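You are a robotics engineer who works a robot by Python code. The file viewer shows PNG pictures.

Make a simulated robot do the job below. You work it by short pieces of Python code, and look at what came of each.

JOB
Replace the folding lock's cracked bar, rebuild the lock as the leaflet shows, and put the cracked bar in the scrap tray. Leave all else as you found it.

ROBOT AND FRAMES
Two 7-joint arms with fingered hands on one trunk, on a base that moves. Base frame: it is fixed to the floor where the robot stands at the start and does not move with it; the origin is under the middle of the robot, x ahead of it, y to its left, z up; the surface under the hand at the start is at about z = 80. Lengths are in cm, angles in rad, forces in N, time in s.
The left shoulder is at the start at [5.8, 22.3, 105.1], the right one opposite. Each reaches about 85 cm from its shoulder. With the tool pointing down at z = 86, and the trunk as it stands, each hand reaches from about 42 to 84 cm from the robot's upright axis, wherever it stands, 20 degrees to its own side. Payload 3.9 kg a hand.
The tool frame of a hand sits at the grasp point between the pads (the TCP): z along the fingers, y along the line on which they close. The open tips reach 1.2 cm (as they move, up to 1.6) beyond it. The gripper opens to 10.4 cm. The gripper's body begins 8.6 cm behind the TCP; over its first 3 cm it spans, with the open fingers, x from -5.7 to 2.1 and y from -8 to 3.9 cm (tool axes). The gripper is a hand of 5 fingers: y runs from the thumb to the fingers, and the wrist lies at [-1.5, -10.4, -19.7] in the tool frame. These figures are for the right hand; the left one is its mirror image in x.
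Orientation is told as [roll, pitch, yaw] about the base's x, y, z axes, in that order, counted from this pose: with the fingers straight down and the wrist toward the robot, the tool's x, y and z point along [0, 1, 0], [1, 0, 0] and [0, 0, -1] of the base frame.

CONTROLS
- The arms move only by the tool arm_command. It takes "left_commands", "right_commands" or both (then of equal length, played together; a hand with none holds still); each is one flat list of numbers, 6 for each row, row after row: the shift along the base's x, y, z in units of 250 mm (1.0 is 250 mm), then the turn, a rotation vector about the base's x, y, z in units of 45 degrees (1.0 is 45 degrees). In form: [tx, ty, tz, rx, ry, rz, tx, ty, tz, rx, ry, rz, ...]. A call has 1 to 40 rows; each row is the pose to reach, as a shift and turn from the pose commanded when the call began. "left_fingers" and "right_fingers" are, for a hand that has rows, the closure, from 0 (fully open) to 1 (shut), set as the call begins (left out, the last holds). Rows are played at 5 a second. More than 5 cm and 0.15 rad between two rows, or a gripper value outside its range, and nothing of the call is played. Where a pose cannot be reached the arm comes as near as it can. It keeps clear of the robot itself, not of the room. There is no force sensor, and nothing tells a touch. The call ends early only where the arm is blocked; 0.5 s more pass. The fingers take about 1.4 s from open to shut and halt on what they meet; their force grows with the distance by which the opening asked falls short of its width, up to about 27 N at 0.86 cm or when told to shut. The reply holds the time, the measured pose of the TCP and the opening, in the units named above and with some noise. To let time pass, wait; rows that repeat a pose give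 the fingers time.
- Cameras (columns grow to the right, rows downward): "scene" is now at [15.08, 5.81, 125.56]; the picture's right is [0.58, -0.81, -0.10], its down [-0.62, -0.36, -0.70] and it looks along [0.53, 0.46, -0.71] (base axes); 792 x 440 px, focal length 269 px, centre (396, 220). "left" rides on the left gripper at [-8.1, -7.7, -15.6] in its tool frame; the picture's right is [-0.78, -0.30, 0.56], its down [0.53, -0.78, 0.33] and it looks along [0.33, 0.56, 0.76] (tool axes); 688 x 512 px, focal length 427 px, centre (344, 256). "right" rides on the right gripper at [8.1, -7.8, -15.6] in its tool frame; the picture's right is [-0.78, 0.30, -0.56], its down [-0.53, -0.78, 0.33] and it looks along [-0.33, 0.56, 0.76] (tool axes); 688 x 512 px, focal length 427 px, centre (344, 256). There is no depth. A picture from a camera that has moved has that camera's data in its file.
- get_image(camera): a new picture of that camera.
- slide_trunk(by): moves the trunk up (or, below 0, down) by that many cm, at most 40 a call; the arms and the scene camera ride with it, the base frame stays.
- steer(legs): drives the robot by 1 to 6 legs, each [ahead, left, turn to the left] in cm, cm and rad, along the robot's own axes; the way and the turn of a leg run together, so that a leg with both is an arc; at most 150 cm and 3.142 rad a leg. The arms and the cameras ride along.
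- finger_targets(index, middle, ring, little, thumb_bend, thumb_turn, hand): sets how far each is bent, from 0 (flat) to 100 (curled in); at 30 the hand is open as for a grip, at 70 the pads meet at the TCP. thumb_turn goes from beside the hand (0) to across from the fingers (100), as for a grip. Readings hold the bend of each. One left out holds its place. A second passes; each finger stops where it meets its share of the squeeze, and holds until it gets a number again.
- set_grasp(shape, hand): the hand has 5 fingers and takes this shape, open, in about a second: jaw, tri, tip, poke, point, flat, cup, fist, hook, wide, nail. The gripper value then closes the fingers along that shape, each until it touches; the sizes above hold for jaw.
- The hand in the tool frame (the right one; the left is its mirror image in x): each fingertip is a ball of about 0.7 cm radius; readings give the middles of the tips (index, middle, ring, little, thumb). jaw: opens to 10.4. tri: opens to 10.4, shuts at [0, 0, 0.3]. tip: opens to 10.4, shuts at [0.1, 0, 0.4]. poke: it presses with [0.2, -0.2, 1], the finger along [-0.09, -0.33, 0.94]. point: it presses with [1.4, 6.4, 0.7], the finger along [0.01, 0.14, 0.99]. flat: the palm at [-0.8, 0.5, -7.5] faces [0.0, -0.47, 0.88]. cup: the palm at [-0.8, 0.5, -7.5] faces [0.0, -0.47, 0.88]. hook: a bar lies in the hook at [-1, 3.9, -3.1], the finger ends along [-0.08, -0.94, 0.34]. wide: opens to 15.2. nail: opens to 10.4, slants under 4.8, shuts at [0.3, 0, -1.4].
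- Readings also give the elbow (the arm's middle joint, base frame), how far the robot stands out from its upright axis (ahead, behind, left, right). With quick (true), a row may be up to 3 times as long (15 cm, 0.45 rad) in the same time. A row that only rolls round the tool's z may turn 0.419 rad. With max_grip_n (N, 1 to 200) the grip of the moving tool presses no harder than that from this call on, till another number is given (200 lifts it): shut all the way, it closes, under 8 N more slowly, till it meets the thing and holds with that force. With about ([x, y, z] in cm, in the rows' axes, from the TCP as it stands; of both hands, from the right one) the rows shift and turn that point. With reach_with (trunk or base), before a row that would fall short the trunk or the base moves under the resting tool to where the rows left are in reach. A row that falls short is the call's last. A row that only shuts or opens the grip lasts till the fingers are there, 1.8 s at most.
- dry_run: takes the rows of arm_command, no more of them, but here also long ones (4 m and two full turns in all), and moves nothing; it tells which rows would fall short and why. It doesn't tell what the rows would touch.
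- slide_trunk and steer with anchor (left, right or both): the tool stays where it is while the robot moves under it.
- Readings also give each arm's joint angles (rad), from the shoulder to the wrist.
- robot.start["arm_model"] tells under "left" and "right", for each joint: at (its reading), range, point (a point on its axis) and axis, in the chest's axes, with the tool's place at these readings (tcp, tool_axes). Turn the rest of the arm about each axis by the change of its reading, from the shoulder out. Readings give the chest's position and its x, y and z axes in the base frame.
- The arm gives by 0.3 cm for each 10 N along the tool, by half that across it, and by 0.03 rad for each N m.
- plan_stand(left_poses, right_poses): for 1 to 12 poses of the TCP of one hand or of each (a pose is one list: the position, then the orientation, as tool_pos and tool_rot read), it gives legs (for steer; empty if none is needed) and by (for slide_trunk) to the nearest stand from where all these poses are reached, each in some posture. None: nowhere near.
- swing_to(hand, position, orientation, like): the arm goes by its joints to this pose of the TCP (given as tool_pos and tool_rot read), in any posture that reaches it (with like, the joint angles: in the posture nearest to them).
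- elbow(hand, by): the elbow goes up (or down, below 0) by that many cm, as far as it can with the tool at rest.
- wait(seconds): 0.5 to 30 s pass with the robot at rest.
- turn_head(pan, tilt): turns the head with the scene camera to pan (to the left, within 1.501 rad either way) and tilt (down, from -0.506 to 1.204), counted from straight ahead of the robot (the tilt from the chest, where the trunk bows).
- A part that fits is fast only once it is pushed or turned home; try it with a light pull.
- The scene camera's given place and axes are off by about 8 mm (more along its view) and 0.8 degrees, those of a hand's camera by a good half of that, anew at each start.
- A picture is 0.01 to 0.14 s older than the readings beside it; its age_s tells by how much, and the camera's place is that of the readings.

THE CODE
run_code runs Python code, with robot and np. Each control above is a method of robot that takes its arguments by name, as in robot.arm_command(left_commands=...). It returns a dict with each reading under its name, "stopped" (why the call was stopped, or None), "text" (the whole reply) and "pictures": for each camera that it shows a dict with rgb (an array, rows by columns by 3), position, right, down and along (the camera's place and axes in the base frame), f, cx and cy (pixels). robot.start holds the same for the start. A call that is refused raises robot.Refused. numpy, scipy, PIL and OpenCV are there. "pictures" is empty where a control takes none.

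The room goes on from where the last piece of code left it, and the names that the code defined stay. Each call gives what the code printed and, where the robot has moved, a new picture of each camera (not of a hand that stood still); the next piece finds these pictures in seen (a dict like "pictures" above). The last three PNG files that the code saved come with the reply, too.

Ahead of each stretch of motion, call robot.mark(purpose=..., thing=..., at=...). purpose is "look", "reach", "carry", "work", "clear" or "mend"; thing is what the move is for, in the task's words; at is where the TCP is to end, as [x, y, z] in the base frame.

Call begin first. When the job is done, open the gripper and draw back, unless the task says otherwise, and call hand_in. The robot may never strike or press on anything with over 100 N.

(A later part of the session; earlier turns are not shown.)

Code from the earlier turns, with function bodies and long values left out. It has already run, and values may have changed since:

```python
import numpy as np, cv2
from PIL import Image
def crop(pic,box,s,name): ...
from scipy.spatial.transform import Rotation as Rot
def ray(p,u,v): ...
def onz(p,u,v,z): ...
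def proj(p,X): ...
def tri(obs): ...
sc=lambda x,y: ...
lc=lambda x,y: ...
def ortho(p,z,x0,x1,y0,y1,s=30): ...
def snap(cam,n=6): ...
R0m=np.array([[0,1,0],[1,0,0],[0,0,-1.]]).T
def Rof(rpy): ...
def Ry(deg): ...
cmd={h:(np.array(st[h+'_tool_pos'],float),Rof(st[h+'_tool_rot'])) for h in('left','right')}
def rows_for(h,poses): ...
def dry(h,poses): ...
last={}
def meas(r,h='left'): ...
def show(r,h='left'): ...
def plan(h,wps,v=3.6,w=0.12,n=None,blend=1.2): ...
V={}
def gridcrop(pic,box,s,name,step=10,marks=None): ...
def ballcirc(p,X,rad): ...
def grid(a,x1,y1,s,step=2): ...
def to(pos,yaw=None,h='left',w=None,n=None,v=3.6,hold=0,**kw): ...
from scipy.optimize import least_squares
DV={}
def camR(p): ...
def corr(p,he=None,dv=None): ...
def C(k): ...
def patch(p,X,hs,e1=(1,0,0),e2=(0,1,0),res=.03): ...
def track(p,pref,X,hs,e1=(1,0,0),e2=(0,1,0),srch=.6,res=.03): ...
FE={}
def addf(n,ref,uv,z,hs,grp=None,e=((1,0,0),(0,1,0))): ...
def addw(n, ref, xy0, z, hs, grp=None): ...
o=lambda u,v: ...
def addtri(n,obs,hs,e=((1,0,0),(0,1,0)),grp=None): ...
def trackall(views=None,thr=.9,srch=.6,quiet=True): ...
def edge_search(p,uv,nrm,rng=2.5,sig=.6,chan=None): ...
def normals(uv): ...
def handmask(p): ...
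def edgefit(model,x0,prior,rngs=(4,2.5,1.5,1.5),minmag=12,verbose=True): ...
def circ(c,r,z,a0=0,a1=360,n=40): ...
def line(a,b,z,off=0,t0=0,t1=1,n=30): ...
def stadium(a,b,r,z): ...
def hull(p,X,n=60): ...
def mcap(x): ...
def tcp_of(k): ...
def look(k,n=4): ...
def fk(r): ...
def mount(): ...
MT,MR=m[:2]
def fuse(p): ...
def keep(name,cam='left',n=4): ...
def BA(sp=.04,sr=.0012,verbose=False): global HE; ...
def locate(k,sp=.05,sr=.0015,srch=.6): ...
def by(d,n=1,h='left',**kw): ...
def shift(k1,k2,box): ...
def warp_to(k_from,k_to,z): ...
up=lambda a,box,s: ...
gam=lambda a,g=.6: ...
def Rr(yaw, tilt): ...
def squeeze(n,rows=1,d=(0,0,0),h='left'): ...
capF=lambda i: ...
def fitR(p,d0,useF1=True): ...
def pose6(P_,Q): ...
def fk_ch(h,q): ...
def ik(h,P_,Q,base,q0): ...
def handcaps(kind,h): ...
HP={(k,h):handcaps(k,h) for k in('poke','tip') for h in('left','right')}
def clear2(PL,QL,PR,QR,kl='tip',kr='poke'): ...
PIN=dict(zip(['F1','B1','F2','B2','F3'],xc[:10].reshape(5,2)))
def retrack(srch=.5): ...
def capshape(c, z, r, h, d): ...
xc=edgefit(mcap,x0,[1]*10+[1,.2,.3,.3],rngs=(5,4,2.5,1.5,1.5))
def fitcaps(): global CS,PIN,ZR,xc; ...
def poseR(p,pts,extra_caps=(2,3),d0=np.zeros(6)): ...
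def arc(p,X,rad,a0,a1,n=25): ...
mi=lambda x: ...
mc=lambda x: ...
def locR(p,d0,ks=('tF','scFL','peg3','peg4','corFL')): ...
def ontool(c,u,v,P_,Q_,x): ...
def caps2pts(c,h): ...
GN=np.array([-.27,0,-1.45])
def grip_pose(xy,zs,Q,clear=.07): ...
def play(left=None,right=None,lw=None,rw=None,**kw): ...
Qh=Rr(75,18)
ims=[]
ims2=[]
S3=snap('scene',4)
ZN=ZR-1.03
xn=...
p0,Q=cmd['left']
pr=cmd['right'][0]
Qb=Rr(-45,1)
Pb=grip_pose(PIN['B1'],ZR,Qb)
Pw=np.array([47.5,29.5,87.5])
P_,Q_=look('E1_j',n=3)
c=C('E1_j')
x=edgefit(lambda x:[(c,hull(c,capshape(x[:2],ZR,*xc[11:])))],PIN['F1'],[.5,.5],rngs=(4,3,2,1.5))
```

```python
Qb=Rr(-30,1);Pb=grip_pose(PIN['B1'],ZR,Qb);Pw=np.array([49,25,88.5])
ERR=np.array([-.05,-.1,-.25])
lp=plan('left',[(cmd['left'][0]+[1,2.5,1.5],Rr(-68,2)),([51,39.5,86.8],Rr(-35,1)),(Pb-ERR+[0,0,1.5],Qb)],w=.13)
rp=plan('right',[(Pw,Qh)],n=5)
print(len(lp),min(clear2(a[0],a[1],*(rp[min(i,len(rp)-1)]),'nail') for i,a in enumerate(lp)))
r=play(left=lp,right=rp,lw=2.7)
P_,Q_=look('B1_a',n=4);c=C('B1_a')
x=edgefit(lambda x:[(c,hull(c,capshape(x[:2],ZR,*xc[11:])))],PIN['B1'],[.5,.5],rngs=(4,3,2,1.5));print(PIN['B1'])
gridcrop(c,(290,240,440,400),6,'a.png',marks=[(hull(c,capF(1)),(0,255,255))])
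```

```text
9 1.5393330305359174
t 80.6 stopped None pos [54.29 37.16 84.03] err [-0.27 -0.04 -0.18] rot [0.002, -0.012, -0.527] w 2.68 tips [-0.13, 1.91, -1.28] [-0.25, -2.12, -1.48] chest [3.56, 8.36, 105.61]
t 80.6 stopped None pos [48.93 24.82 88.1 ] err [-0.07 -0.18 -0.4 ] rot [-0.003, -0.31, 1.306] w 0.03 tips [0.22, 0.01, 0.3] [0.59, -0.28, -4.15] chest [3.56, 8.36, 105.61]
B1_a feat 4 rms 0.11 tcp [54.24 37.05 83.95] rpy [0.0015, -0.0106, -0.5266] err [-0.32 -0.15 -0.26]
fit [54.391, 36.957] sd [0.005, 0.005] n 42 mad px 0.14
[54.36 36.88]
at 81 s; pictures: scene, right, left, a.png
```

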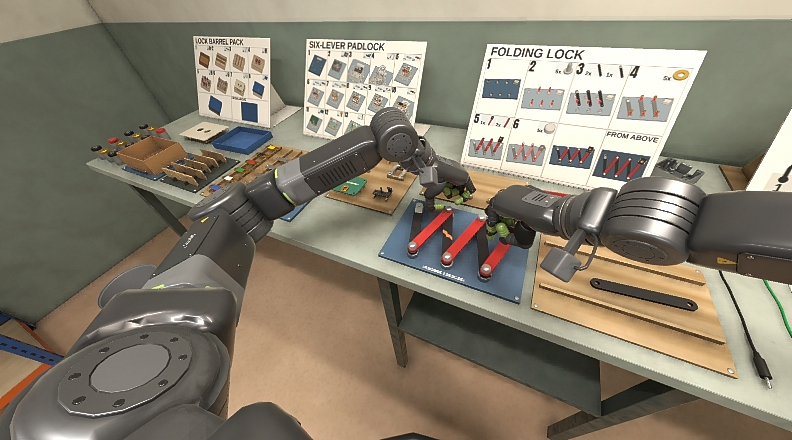

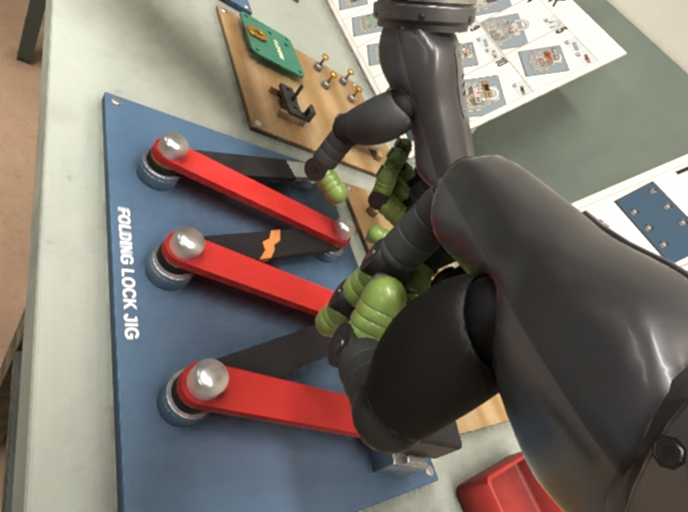

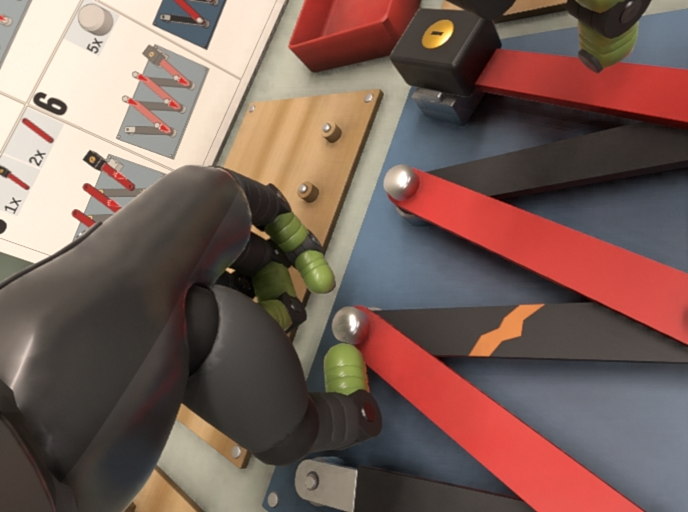

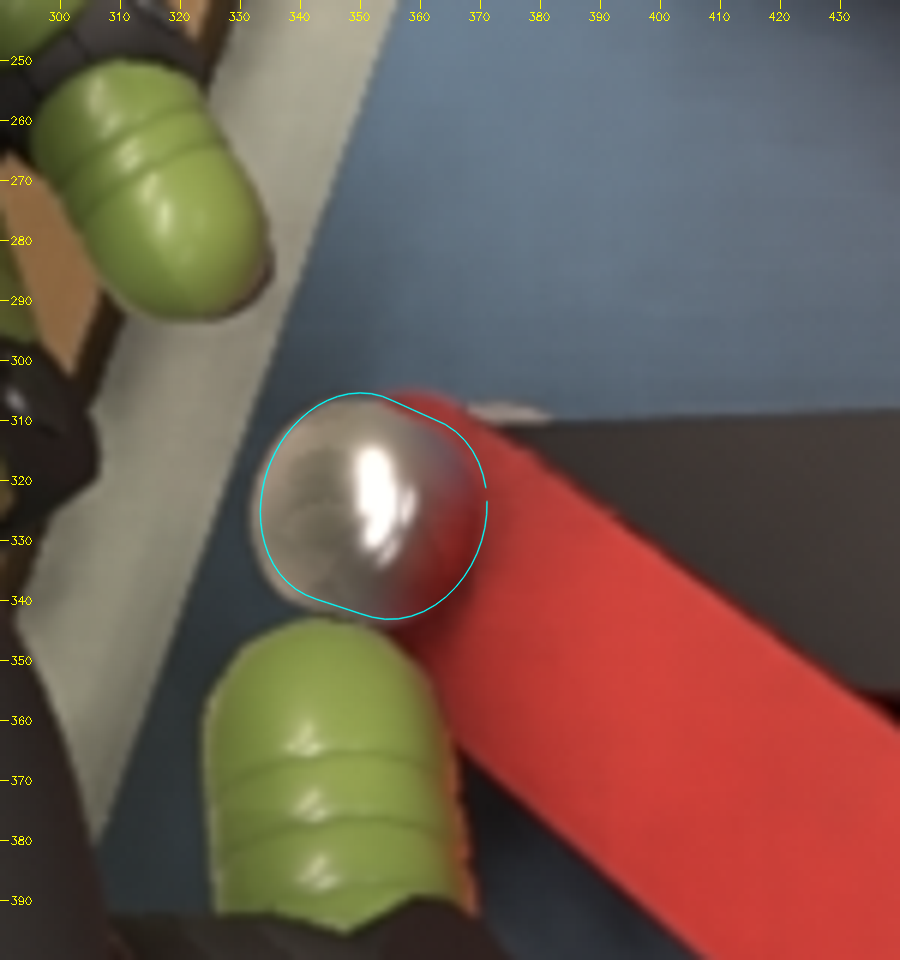

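```python
RH0=snap('right',4)
xB=x.copy();ERR=P_-cmd['left'][0];Pb=grip_pose(xB,ZR,Qb,.1)
r=to(Pb-ERR,n=3)
P_,Q_=look('B1_b',n=1);print('target',Pb)
robot.mark(purpose='work',thing='cap on the back pin of the first red bar: lift it off',at=list(Pb+[0,0,1.5]))
d=Pb-P_;d[2]=max(d[2],0)
r=play(left=[(cmd['left'][0]+d,Qb)]*6,lw=0,max_grip_n=7)
look('B1_c',n=1);RH1=snap('right',1)
r=by([0,0,.6],n=2)
look('B1_d',n=1);RH2=snap('right',1)
Image.fromarray(gam(np.hstack([up(q['rgb'],(300,185,380,275),6) for q in(RH0,RH1,RH2)]),.75)).save('b.png')
Image.fromarray(np.hstack([up(V[k]['rgb'],(290,260,410,390),4) for k in('B1_b','B1_c','B1_d')])).save('a.png')
```

```text
t 82.4 stopped None pos [54.89 37.2  82.61] err [ 0.02 -0.13 -0.14] rot [0.004, -0.013, -0.528] w 2.68 tips [-0.13, 1.91, -1.28] [-0.25, -2.12, -1.48] chest [3.55, 8.37, 105.61]
B1_b feat 3 rms 0.09 tcp [54.93 37.18 82.62] rpy [0.0039, -0.0125, -0.5274] err [ 0.06 -0.15 -0.13]
target [54.55 37.18 82.49]
t 84.0 stopped None pos [54.59 37.22 82.65] err [ 0.1  -0.11 -0.1 ] rot [0.004, -0.013, -0.528] w 0.97 tips [-0.31, 1.12, -1.24] [-0.29, -1.44, -1.57] chest [3.54, 8.36, 105.61]
B1_c feat 3 rms 0.14 tcp [54.58 37.09 82.67] rpy [0.0037, -0.0137, -0.5288] err [ 0.09 -0.24 -0.08]
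t 84.9 stopped None pos [54.56 37.29 83.09] err [ 0.07 -0.04 -0.26] rot [0.004, -0.013, -0.528] w 0.97 tips [-0.31, 1.12, -1.24] [-0.25, -1.39, -1.49] chest [3.55, 8.37, 105.6]
B1_d feat 3 rms 0.1 tcp [54.49 37.11 83.13] rpy [0.0037, -0.0134, -0.5287] err [ 0.   -0.22 -0.22]
at 85 s; pictures: scene, left, b.png, a.png
```

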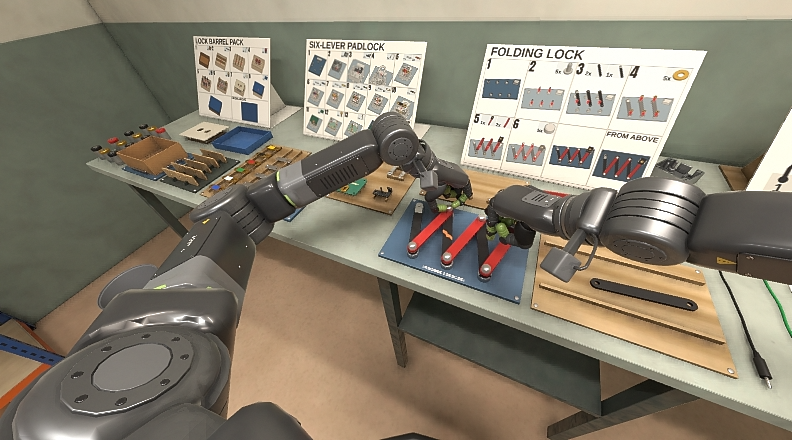

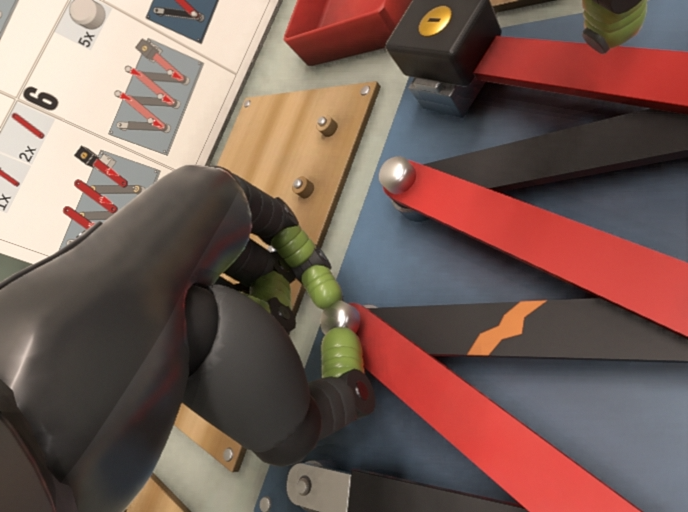

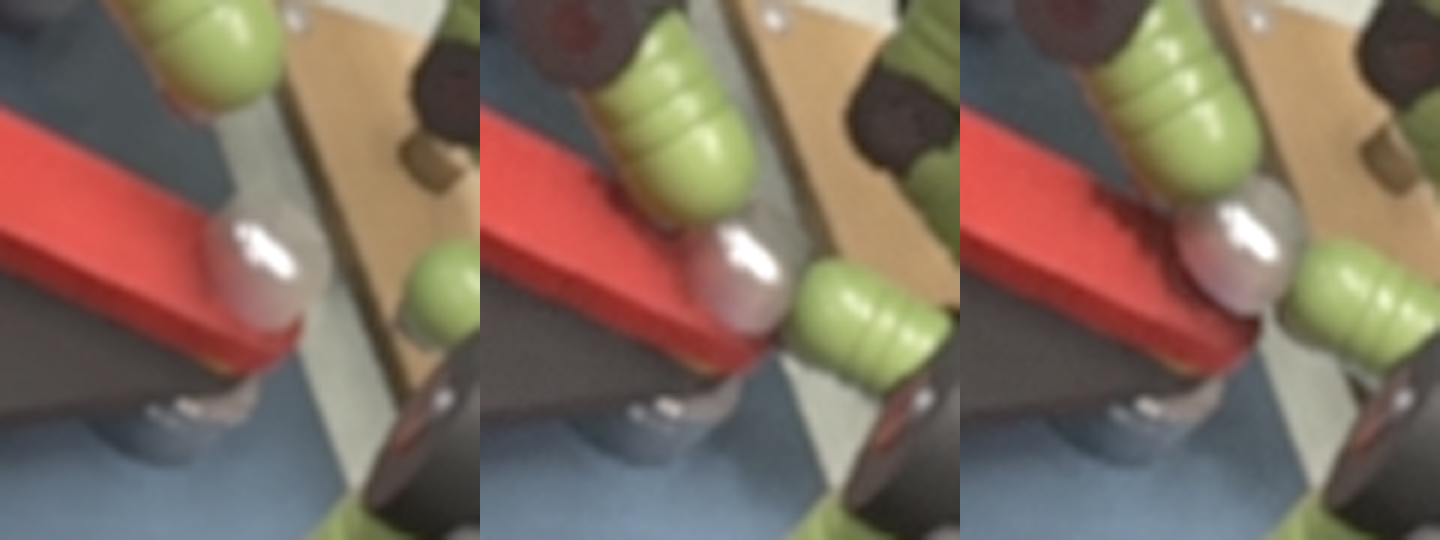

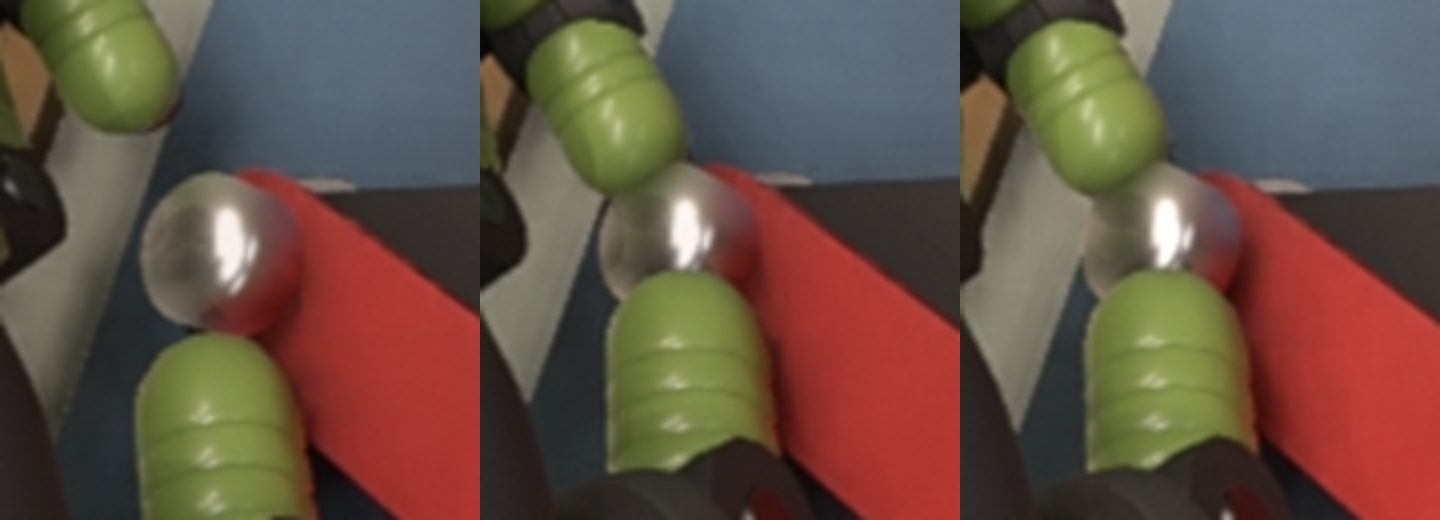

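```python
for c in ['scene','left','right']:
    p=snap(c,4); Image.fromarray(p['rgb']).resize((p['rgb'].shape[1]*2,p['rgb'].shape[0]*2),Image.LANCZOS).save(c+'_now.png')
print(PIN, list(V.keys()), FE.keys() if hasattr(FE,'keys') else len(FE))
```

```text
{'F1': array([41.3 , 37.14]), 'B1': array([54.36, 36.88]), 'F2': array([43.16, 30.16]), 'B2': array([56.23, 29.91]), 'F3': array([45.04, 23.17])} ['start', 'nailopen', 'aboveF1', 'F1_86', 'F1_83', 'F1_t', 'F1_t2', 'F1_g', 'F1_p', 'hold0', 'hold1', 'F1_g2', 'F1_p2', 'F1_p3', 'F1_p4', 'F1_r', 'tipopen', 'steered', 'F1_a', 'F1_b', 'F1_c', 'F1_d', 'F1_e', 'F1_f', 'F1_h', 'nail2', 'F1_i', 'F1_j', 'E1_a', 'E1_b', 'E1_c', 'E1_d', 'E1_e', 'E1_f', 'E1_g', 'E1_h', 'E1_i', 'E1_j', 'B1_a', 'B1_b', 'B1_c', 'B1_d'] dict_keys(['tF', 'tG', 'tK', 'tJ', 'scFL', 'corFL', 'crack', 'key', 'scP', 'peg2', 'peg3', 'peg4', 'peg5', 'peg1', 'lf5', 'lfc', 'scBL', 'pl10', 'plA'])
at 85 s; pictures: scene_now.png, left_now.png, right_now.png
```

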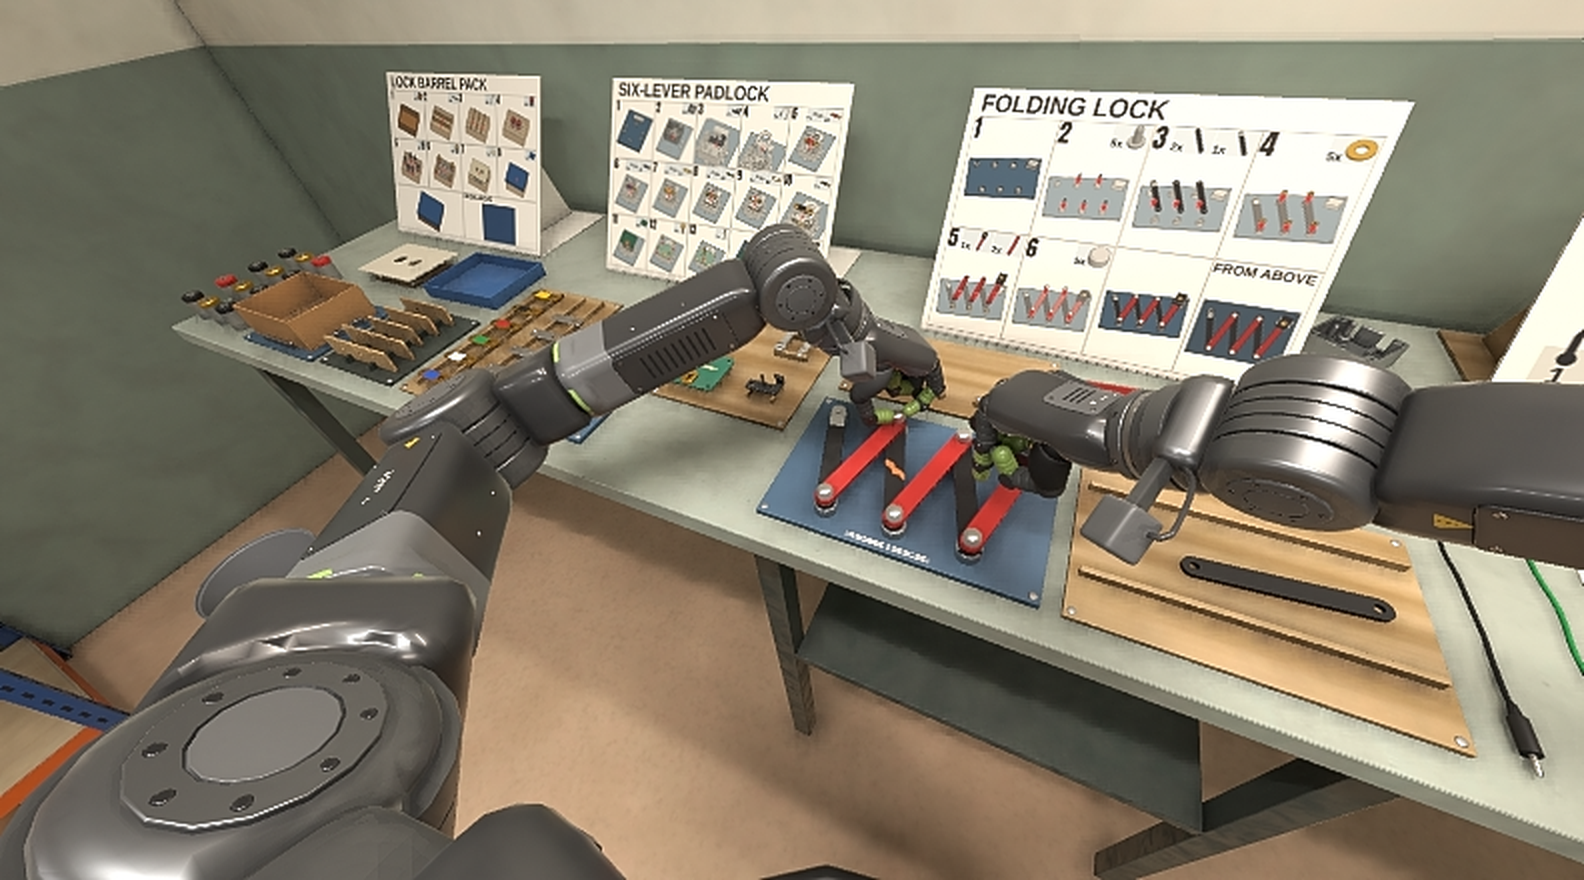

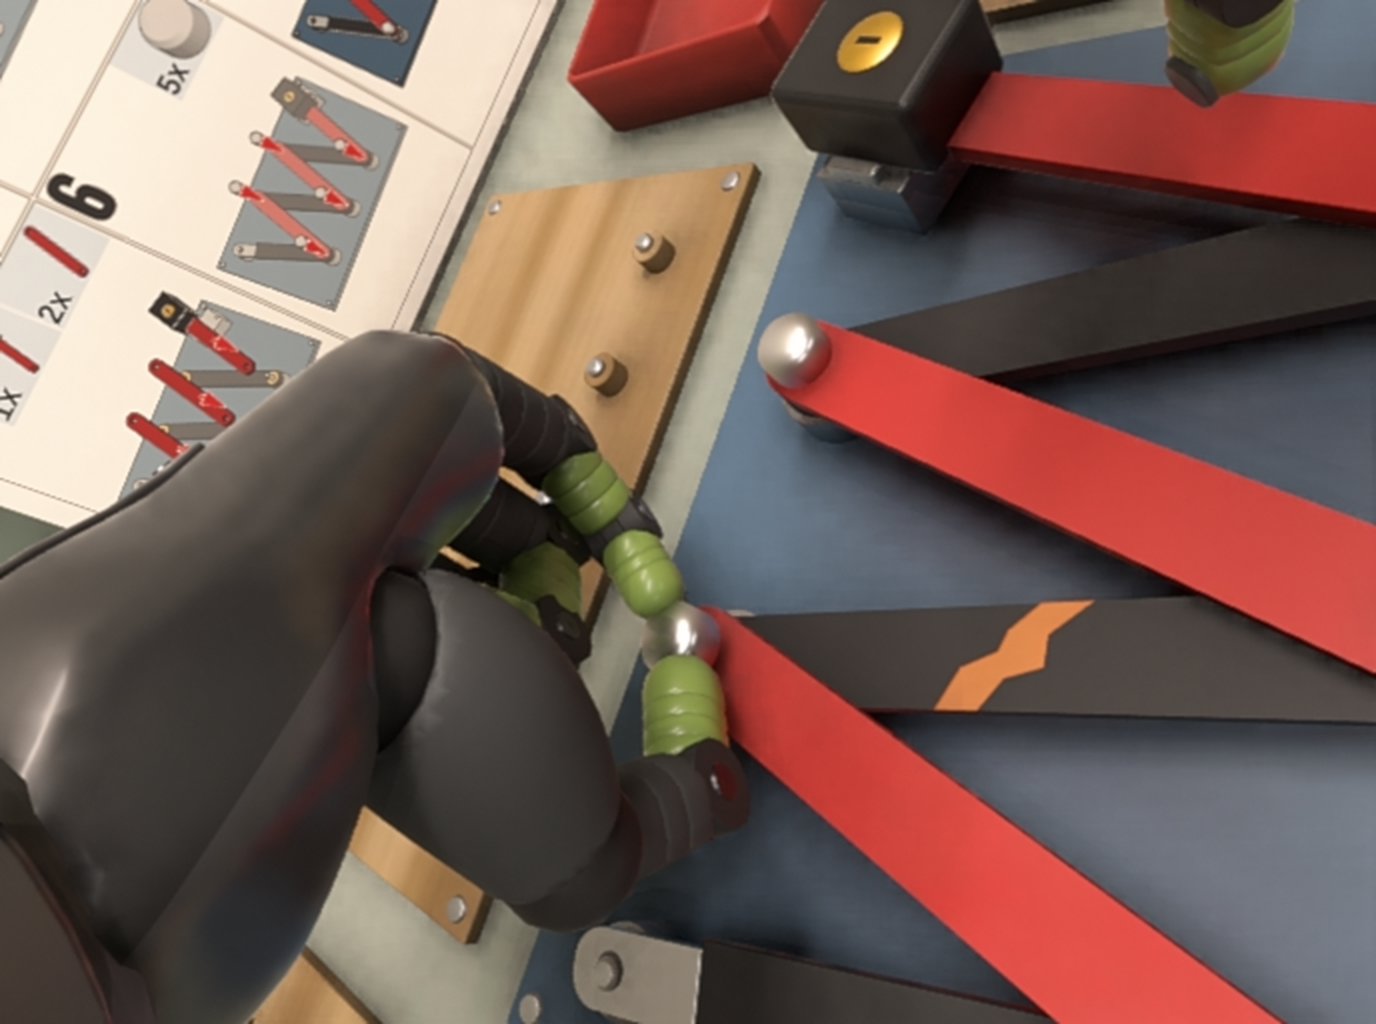

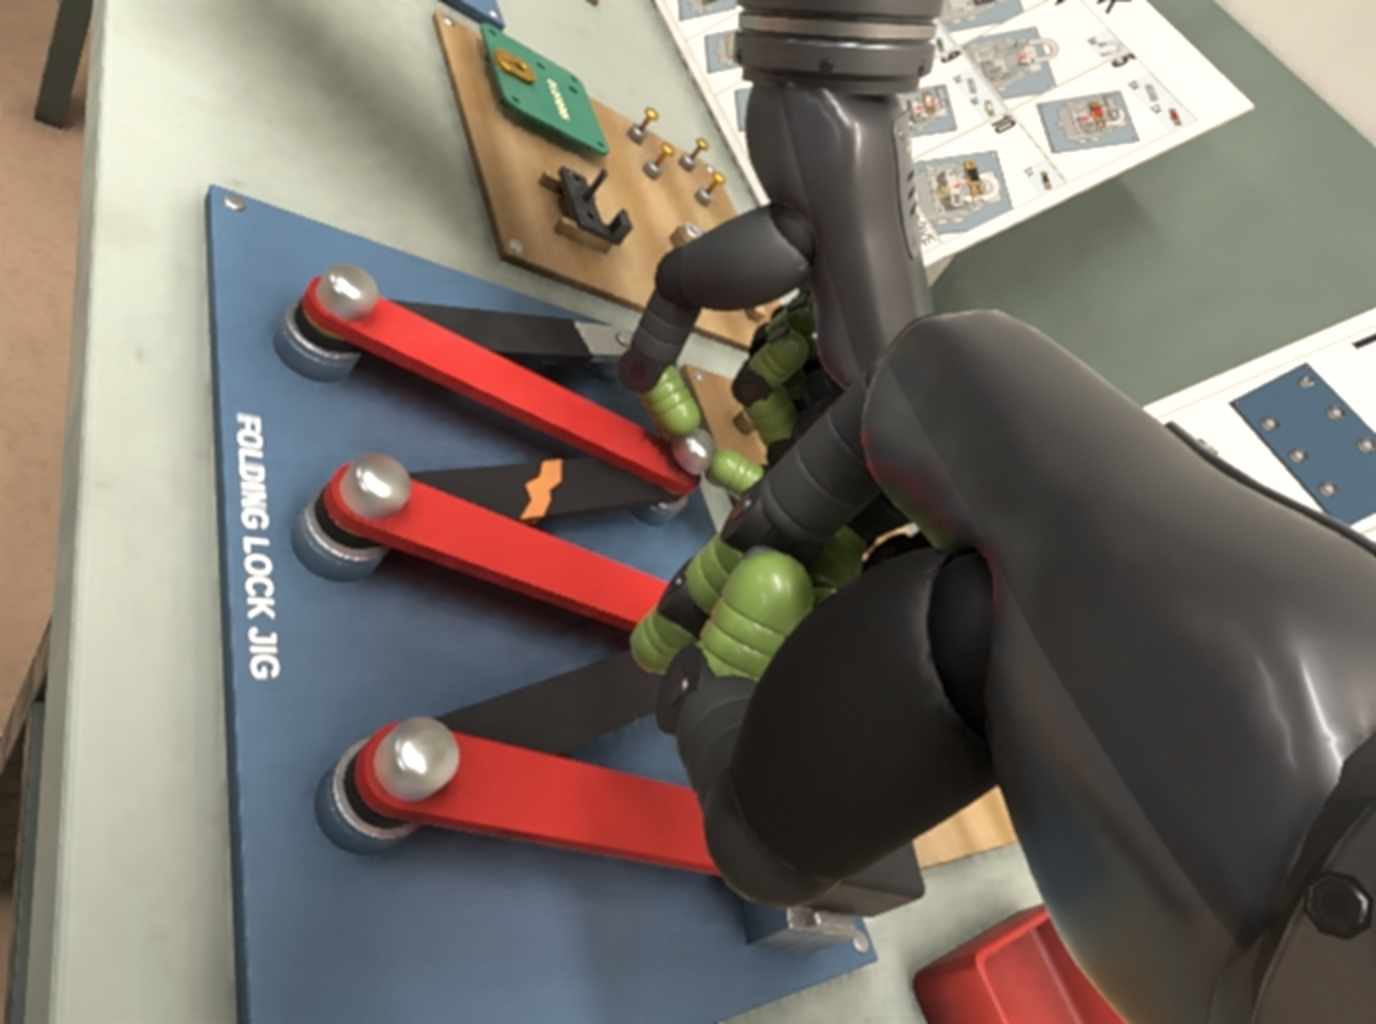

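```python
for k,f in FE.items(): print(k,f['X'],f['grp'],len(f['obs']))
print(GN, Qb, HP.keys())
CAPB=np.array([67.2,40.0])
Pp=np.r_[CAPB,0]-Qb@GN; Pp[2]=80.05
print(Pp)
ps=plan('left',[(cmd['left'][0]+[0,0,2.0],Qb),(np.r_[Pp[:2],83.5]+[-3,-.7,1],Qb),(np.r_[Pp[:2],82.5],Qb),(Pp+[0,0,.8],Qb)],blend=.5)
print(len(ps),dry('left',ps))
for p,q in ps: print(p)
a,ra=HP['nail','left']; print(np.c_[a,ra][np.argsort(-a[:,2])][:25])
r=last['r']; print(r['left_fingertips'])
```

```text
tF [40.3  32.72 80.78] jig 29
tG [41.05 30.23 80.78] jig 29
tK [41.6  28.06 80.79] jig 29
tJ [42.05 26.24 80.78] jig 29
scFL [37.73 42.53 80.79] None 10
corFL [37.08 42.83 80.6 ] None 7
crack [48.7  33.5  82.51] None 4
key [57.78 22.91 85.13] None 14
scP [64.96 24.5  80.51] brd 8
peg2 [62.34 40.72 81.51] peg 6
peg3 [63.51 36.4  81.51] peg 6
peg4 [64.76 32.07 81.51] peg 11
peg5 [65.87 27.68 81.5 ] peg 7
peg1 [61.12 44.97 81.8 ] peg 0
lf5 [78.68 43.01 85.43] None 7
lfc [75.39 45.59 80.62] None 6
scBL [70.83 50.7  80.51] brd 7
pl10 [76.05 67.67 90.54] None 2
plA [57.49 50.38 94.37] None 1
[-0.27  0.   -1.45] [[ 0.5   0.87  0.02]
 [ 0.87 -0.5  -0.01]
 [ 0.    0.02 -1.  ]] dict_keys([('poke', 'left'), ('poke', 'right'), ('tip', 'left'), ('tip', 'right'), ('nail', 'left')])
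[67.36 40.22 80.05]
7 every row is in reach
left fingertips at the last pose, as now bent (base frame): [[68.1, 39.3, 82.0], [67.4, 41.1, 86.5], [68.0, 42.5, 87.2], [68.5, 43.6, 87.7], [65.9, 40.5, 82.2]]
[54.49 37.33 84.11]
[55.5  37.56 85.26]
[59.19 38.38 84.95]
[62.89 39.19 84.63]
[66.22 39.96 83.26]
[67.35 40.22 81.61]
[67.36 40.22 80.85]
[[-0.25  1.4  -1.4   0.75]
 [-0.26  2.02 -1.41  0.75]
 [-0.28  2.65 -1.42  0.75]
 [-0.29  3.27 -1.44  0.75]
 [-0.3   3.9  -1.45  0.75]
 [-0.3   3.9  -1.45  0.8 ]
 [-0.2  -1.5  -1.5   0.85]
 [-0.18 -2.1  -1.64  0.85]
 [-0.16 -2.7  -1.78  0.85]
 [-0.14 -3.3  -1.92  0.85]
 [-0.33  4.25 -2.01  0.8 ]
 [-0.12 -3.9  -2.06  0.85]
 [-0.1  -4.5  -2.2   1.05]
 [-0.1  -4.5  -2.2   0.85]
 [-0.35  4.6  -2.58  0.8 ]
 [ 2.8   0.4  -2.9   0.8 ]
 [ 1.1   0.6  -2.9   0.8 ]
 [ 4.3  -0.2  -2.9   0.8 ]
 [-0.08 -4.66 -2.9   1.05]
 [ 2.8   1.05 -3.1   0.8 ]
 [ 1.1   1.25 -3.1   0.8 ]
 [ 4.3   0.45 -3.1   0.8 ]
 [-0.38  4.95 -3.14  0.8 ]
 [ 1.1   1.9  -3.3   0.8 ]
 [ 2.8   1.7  -3.3   0.8 ]]
[[-0.31, 1.12, -1.24], [0.92, -0.3, -5.77], [2.48, -0.5, -6.42], [3.73, -0.57, -6.94], [-0.25, -1.39, -1.49]]
at 85 s; pictures: scene
```

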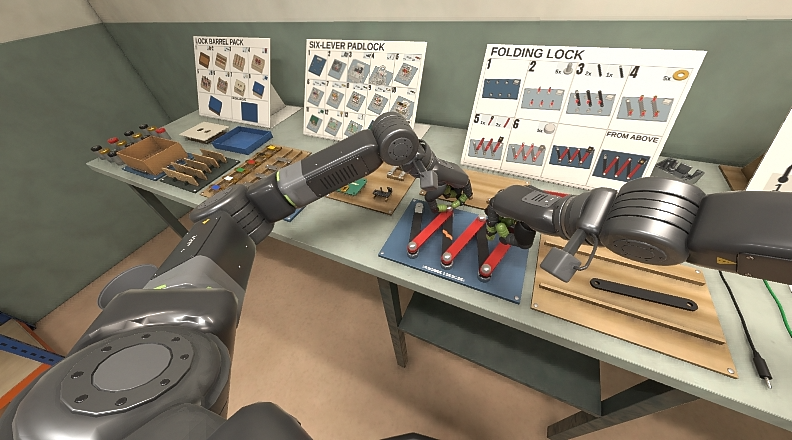

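```python
CAPB=np.array([68.0,40.3])
Pp=np.r_[CAPB,0]-Qb@GN; Pp[2]=80.05
robot.mark(purpose='carry',thing='push-on cap of the back left joint',at=[float(x) for x in Pp])
p0=cmd['left'][0]
ps=[(p0+[0,0,.4],Qb),(p0+[0,0,1.1],Qb)]
sv=cmd['left'];cmd['left']=ps[-1]
ps+=plan('left',[(p0+[0,0,2.2],Qb),(np.r_[Pp[:2],83.3]+[-3,-.7,1],Qb),(np.r_[Pp[:2],82.7],Qb),(Pp+[0,0,.9],Qb)],blend=.5,v=3.0)
cmd['left']=sv
r=play(left=ps)
P_,Q_=look('park1_a')
pr=snap('right',6);V_r={'B1open':pr}
crop(pr,(280,170,400,290),8,'r1.png')
Image.fromarray(V['park1_a']['rgb']).resize((1376,1024),Image.LANCZOS).save('l1.png')
```

```text
t 87.3 stopped None pos [68.01 40.48 80.91] err [-0.15 -0.04 -0.04] rot [0.002, -0.011, -0.529] w 0.98 tips [-0.39, 1.1, -1.29] [-0.25, -1.39, -1.49] chest [3.54, 8.32, 105.8]
park1_a feat 1 rms 0.04 tcp [68.09 40.23 80.97] rpy [0.0012, -0.0119, -0.5286] err [-0.06 -0.29  0.02]
at 87 s; pictures: scene, left, r1.png, l1.png
```

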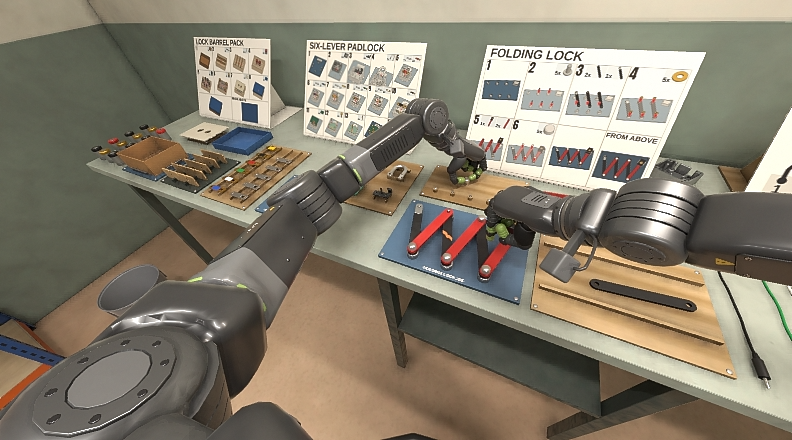

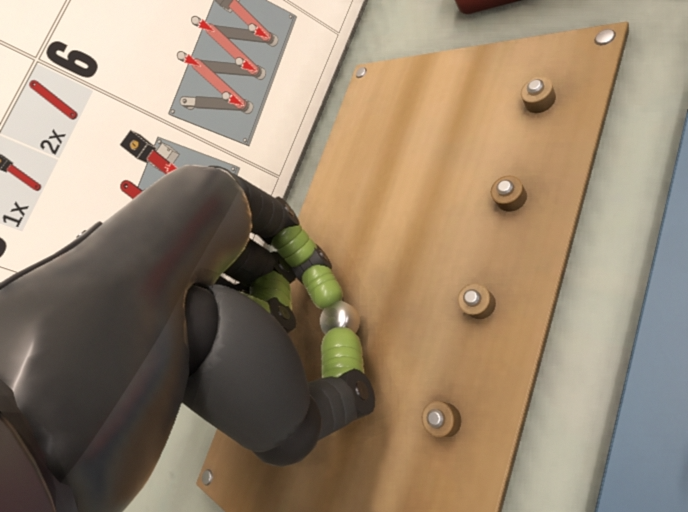

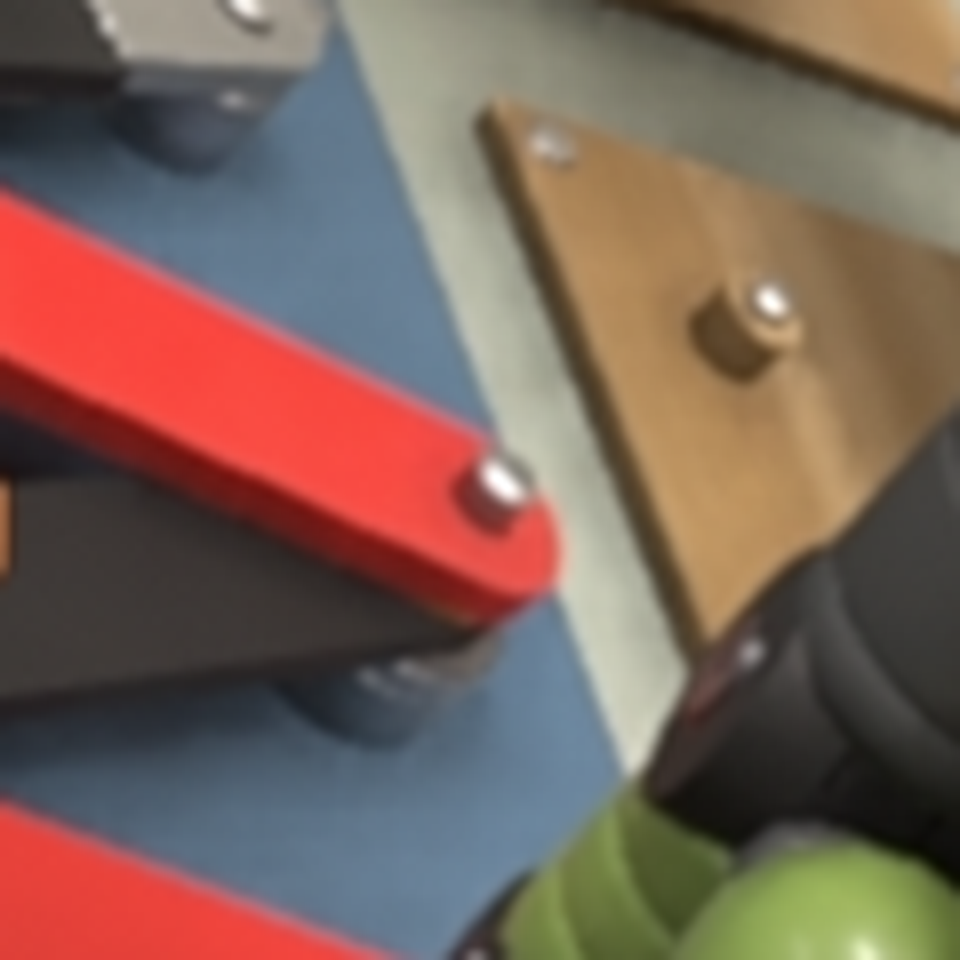

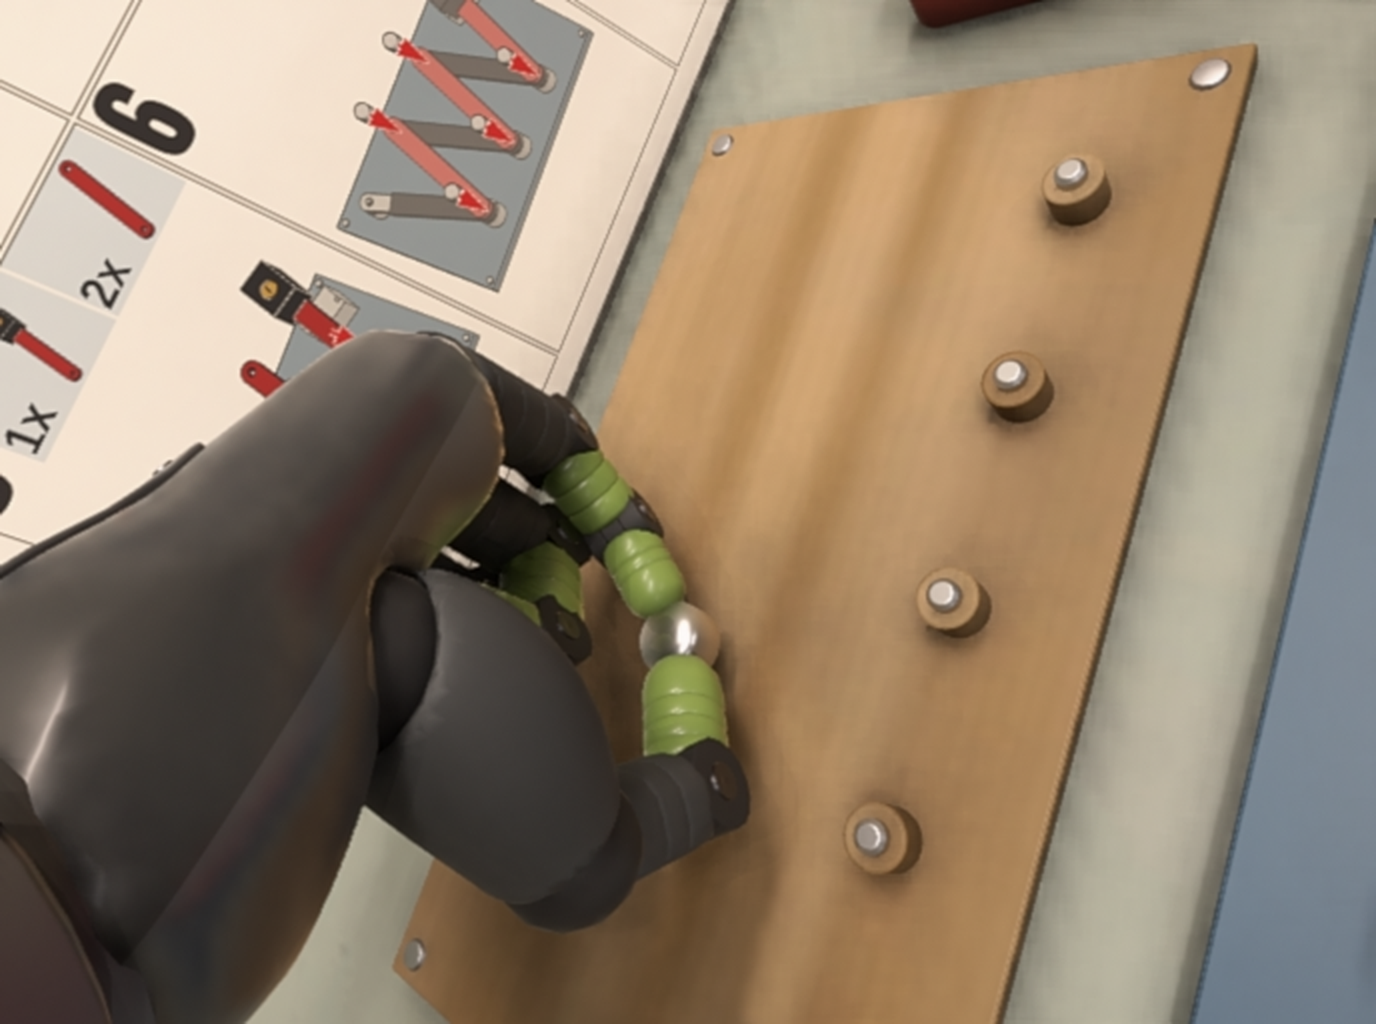

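```python
c=C('park1_a')
mk=[(proj(c,FE[k]['X']),(0,255,0)) for k in ['peg2','peg3','peg4','peg5','scP','scBL']]
for k in ['peg2','peg3','peg4','peg5','scP','scBL']: print(k,proj(c,FE[k]['X']),list(FE[k]['obs']))
gridcrop(c,(400,10,640,230),5,'a.png',marks=mk);gridcrop(c,(400,260,560,460),5,'b.png',marks=mk);
```

```text
peg2 [436.39 416.91] ['aboveF1', 'start', 'F1_86', 'F1_83', 'F1_t', 'F1_p']
peg3 [471.94 297.19] ['aboveF1', 'start', 'F1_86', 'F1_83', 'F1_t', 'F1_p', 'park1_a']
peg4 [502.58 187.54] ['aboveF1', 'start', 'F1_86', 'F1_t', 'F1_p', 'F1_83', 'F1_a', 'B1_a', 'B1_b', 'B1_c', 'B1_d']
peg5 [534.34  87.  ] ['aboveF1', 'start', 'tipopen', 'B1_a', 'B1_b', 'B1_c', 'B1_d']
scP [601.03  38.57] ['aboveF1', 'start', 'F1_d', 'F1_e', 'B1_a', 'B1_b', 'B1_c', 'B1_d']
scBL [208.61 479.43] ['F1_86', 'start', 'F1_83', 'F1_t', 'F1_p', 'hold0', 'hold1']
at 87 s; pictures: a.png, b.png
```

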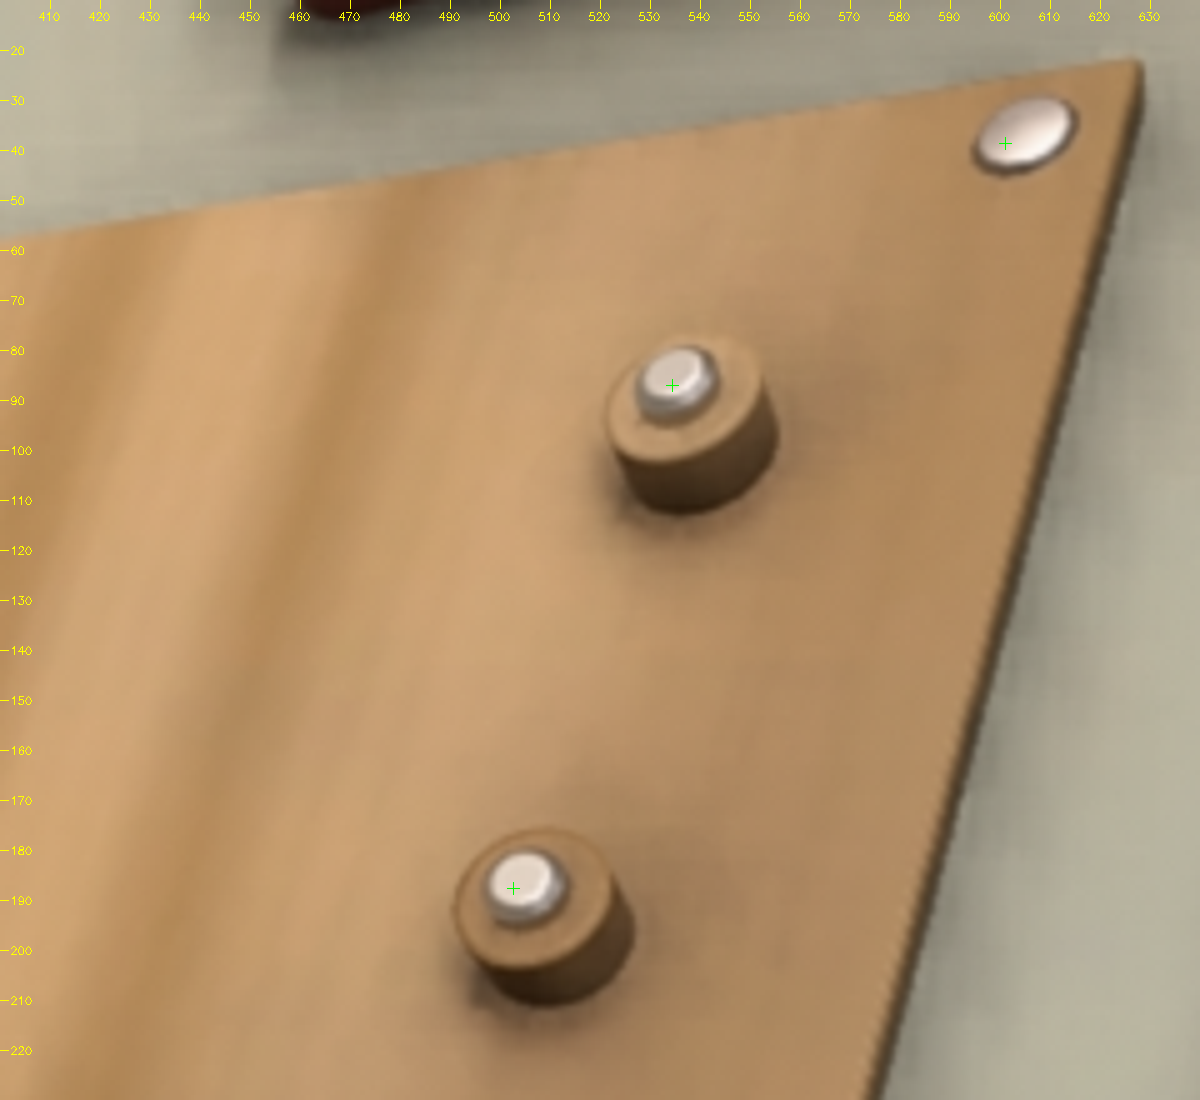

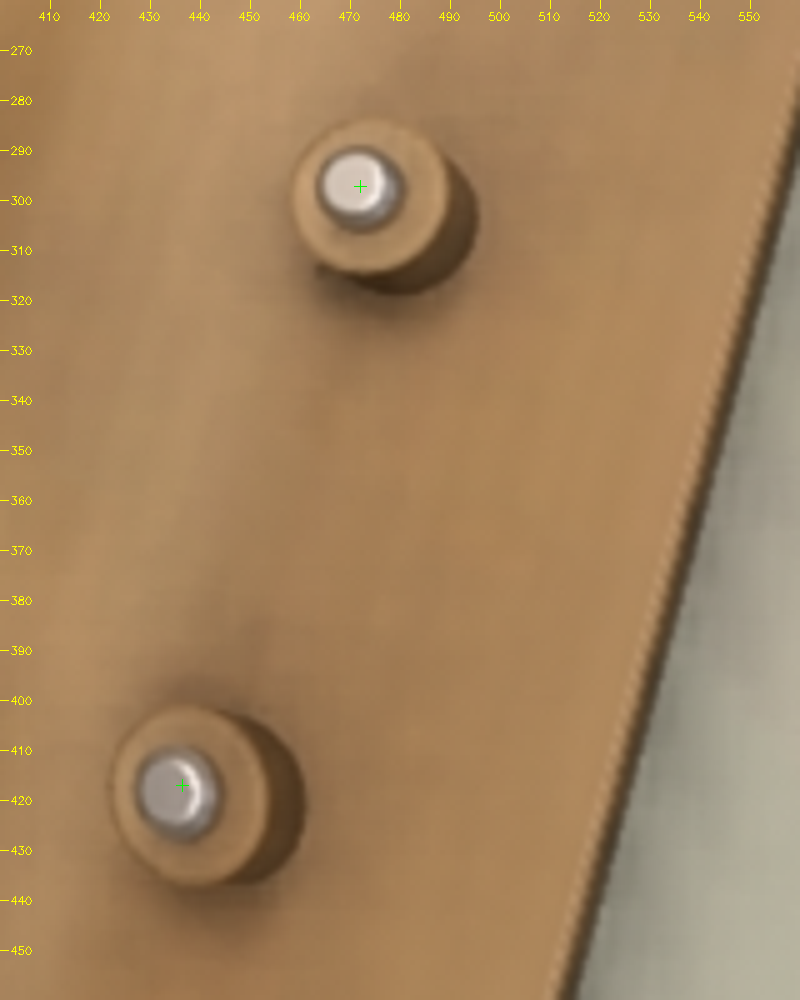

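```python
lever=-MR.T@MT
def relocate(k,obs,sp=.1,sr=.002,spx=.4):
    X=np.array([o[0] for o in obs]);ob=np.array([o[1] for o in obs])
    s=least_squares(lambda d:np.r_[((proj(corr(V[k],None,d),X)-ob)/spx).ravel(),(d[:3]+np.cross(d[3:],lever))/sp,d[3:]/sr],np.zeros(6),loss='soft_l1',f_scale=2,x_scale='jac')
    DV[k]=s.x;P_,Q_=tcp_of(k);print(k,np.round(s.fun[:-6]*spx,1),'tcp',P_,'err',P_-cmd['left'][0],'rpy',np.round(Rot.from_matrix(Q_@R0m.T).as_euler('xyz'),4).tolist());return P_,Q_
relocate('park1_a',[(FE['scP']['X'],(604.9,37)),(FE['scBL']['X'],(207.3,477.3)),(FE['peg2']['X'],(434.3,418)),(FE['peg3']['X'],(470.8,296.7)),(FE['peg4']['X'],(504.3,186)),(FE['peg5']['X'],(534.8,85.3))])
```

```text
park1_a [-1.  -0.4 -0.3  0.3  0.4 -0.9  0.6  0.2 -1.1  0.6  1.3  0. ] tcp [68.09 40.26 80.86] err [-0.06 -0.26 -0.09] rpy [0.003, -0.0146, -0.5209]
at 87 s; pictures: none, as the robot has not moved
```

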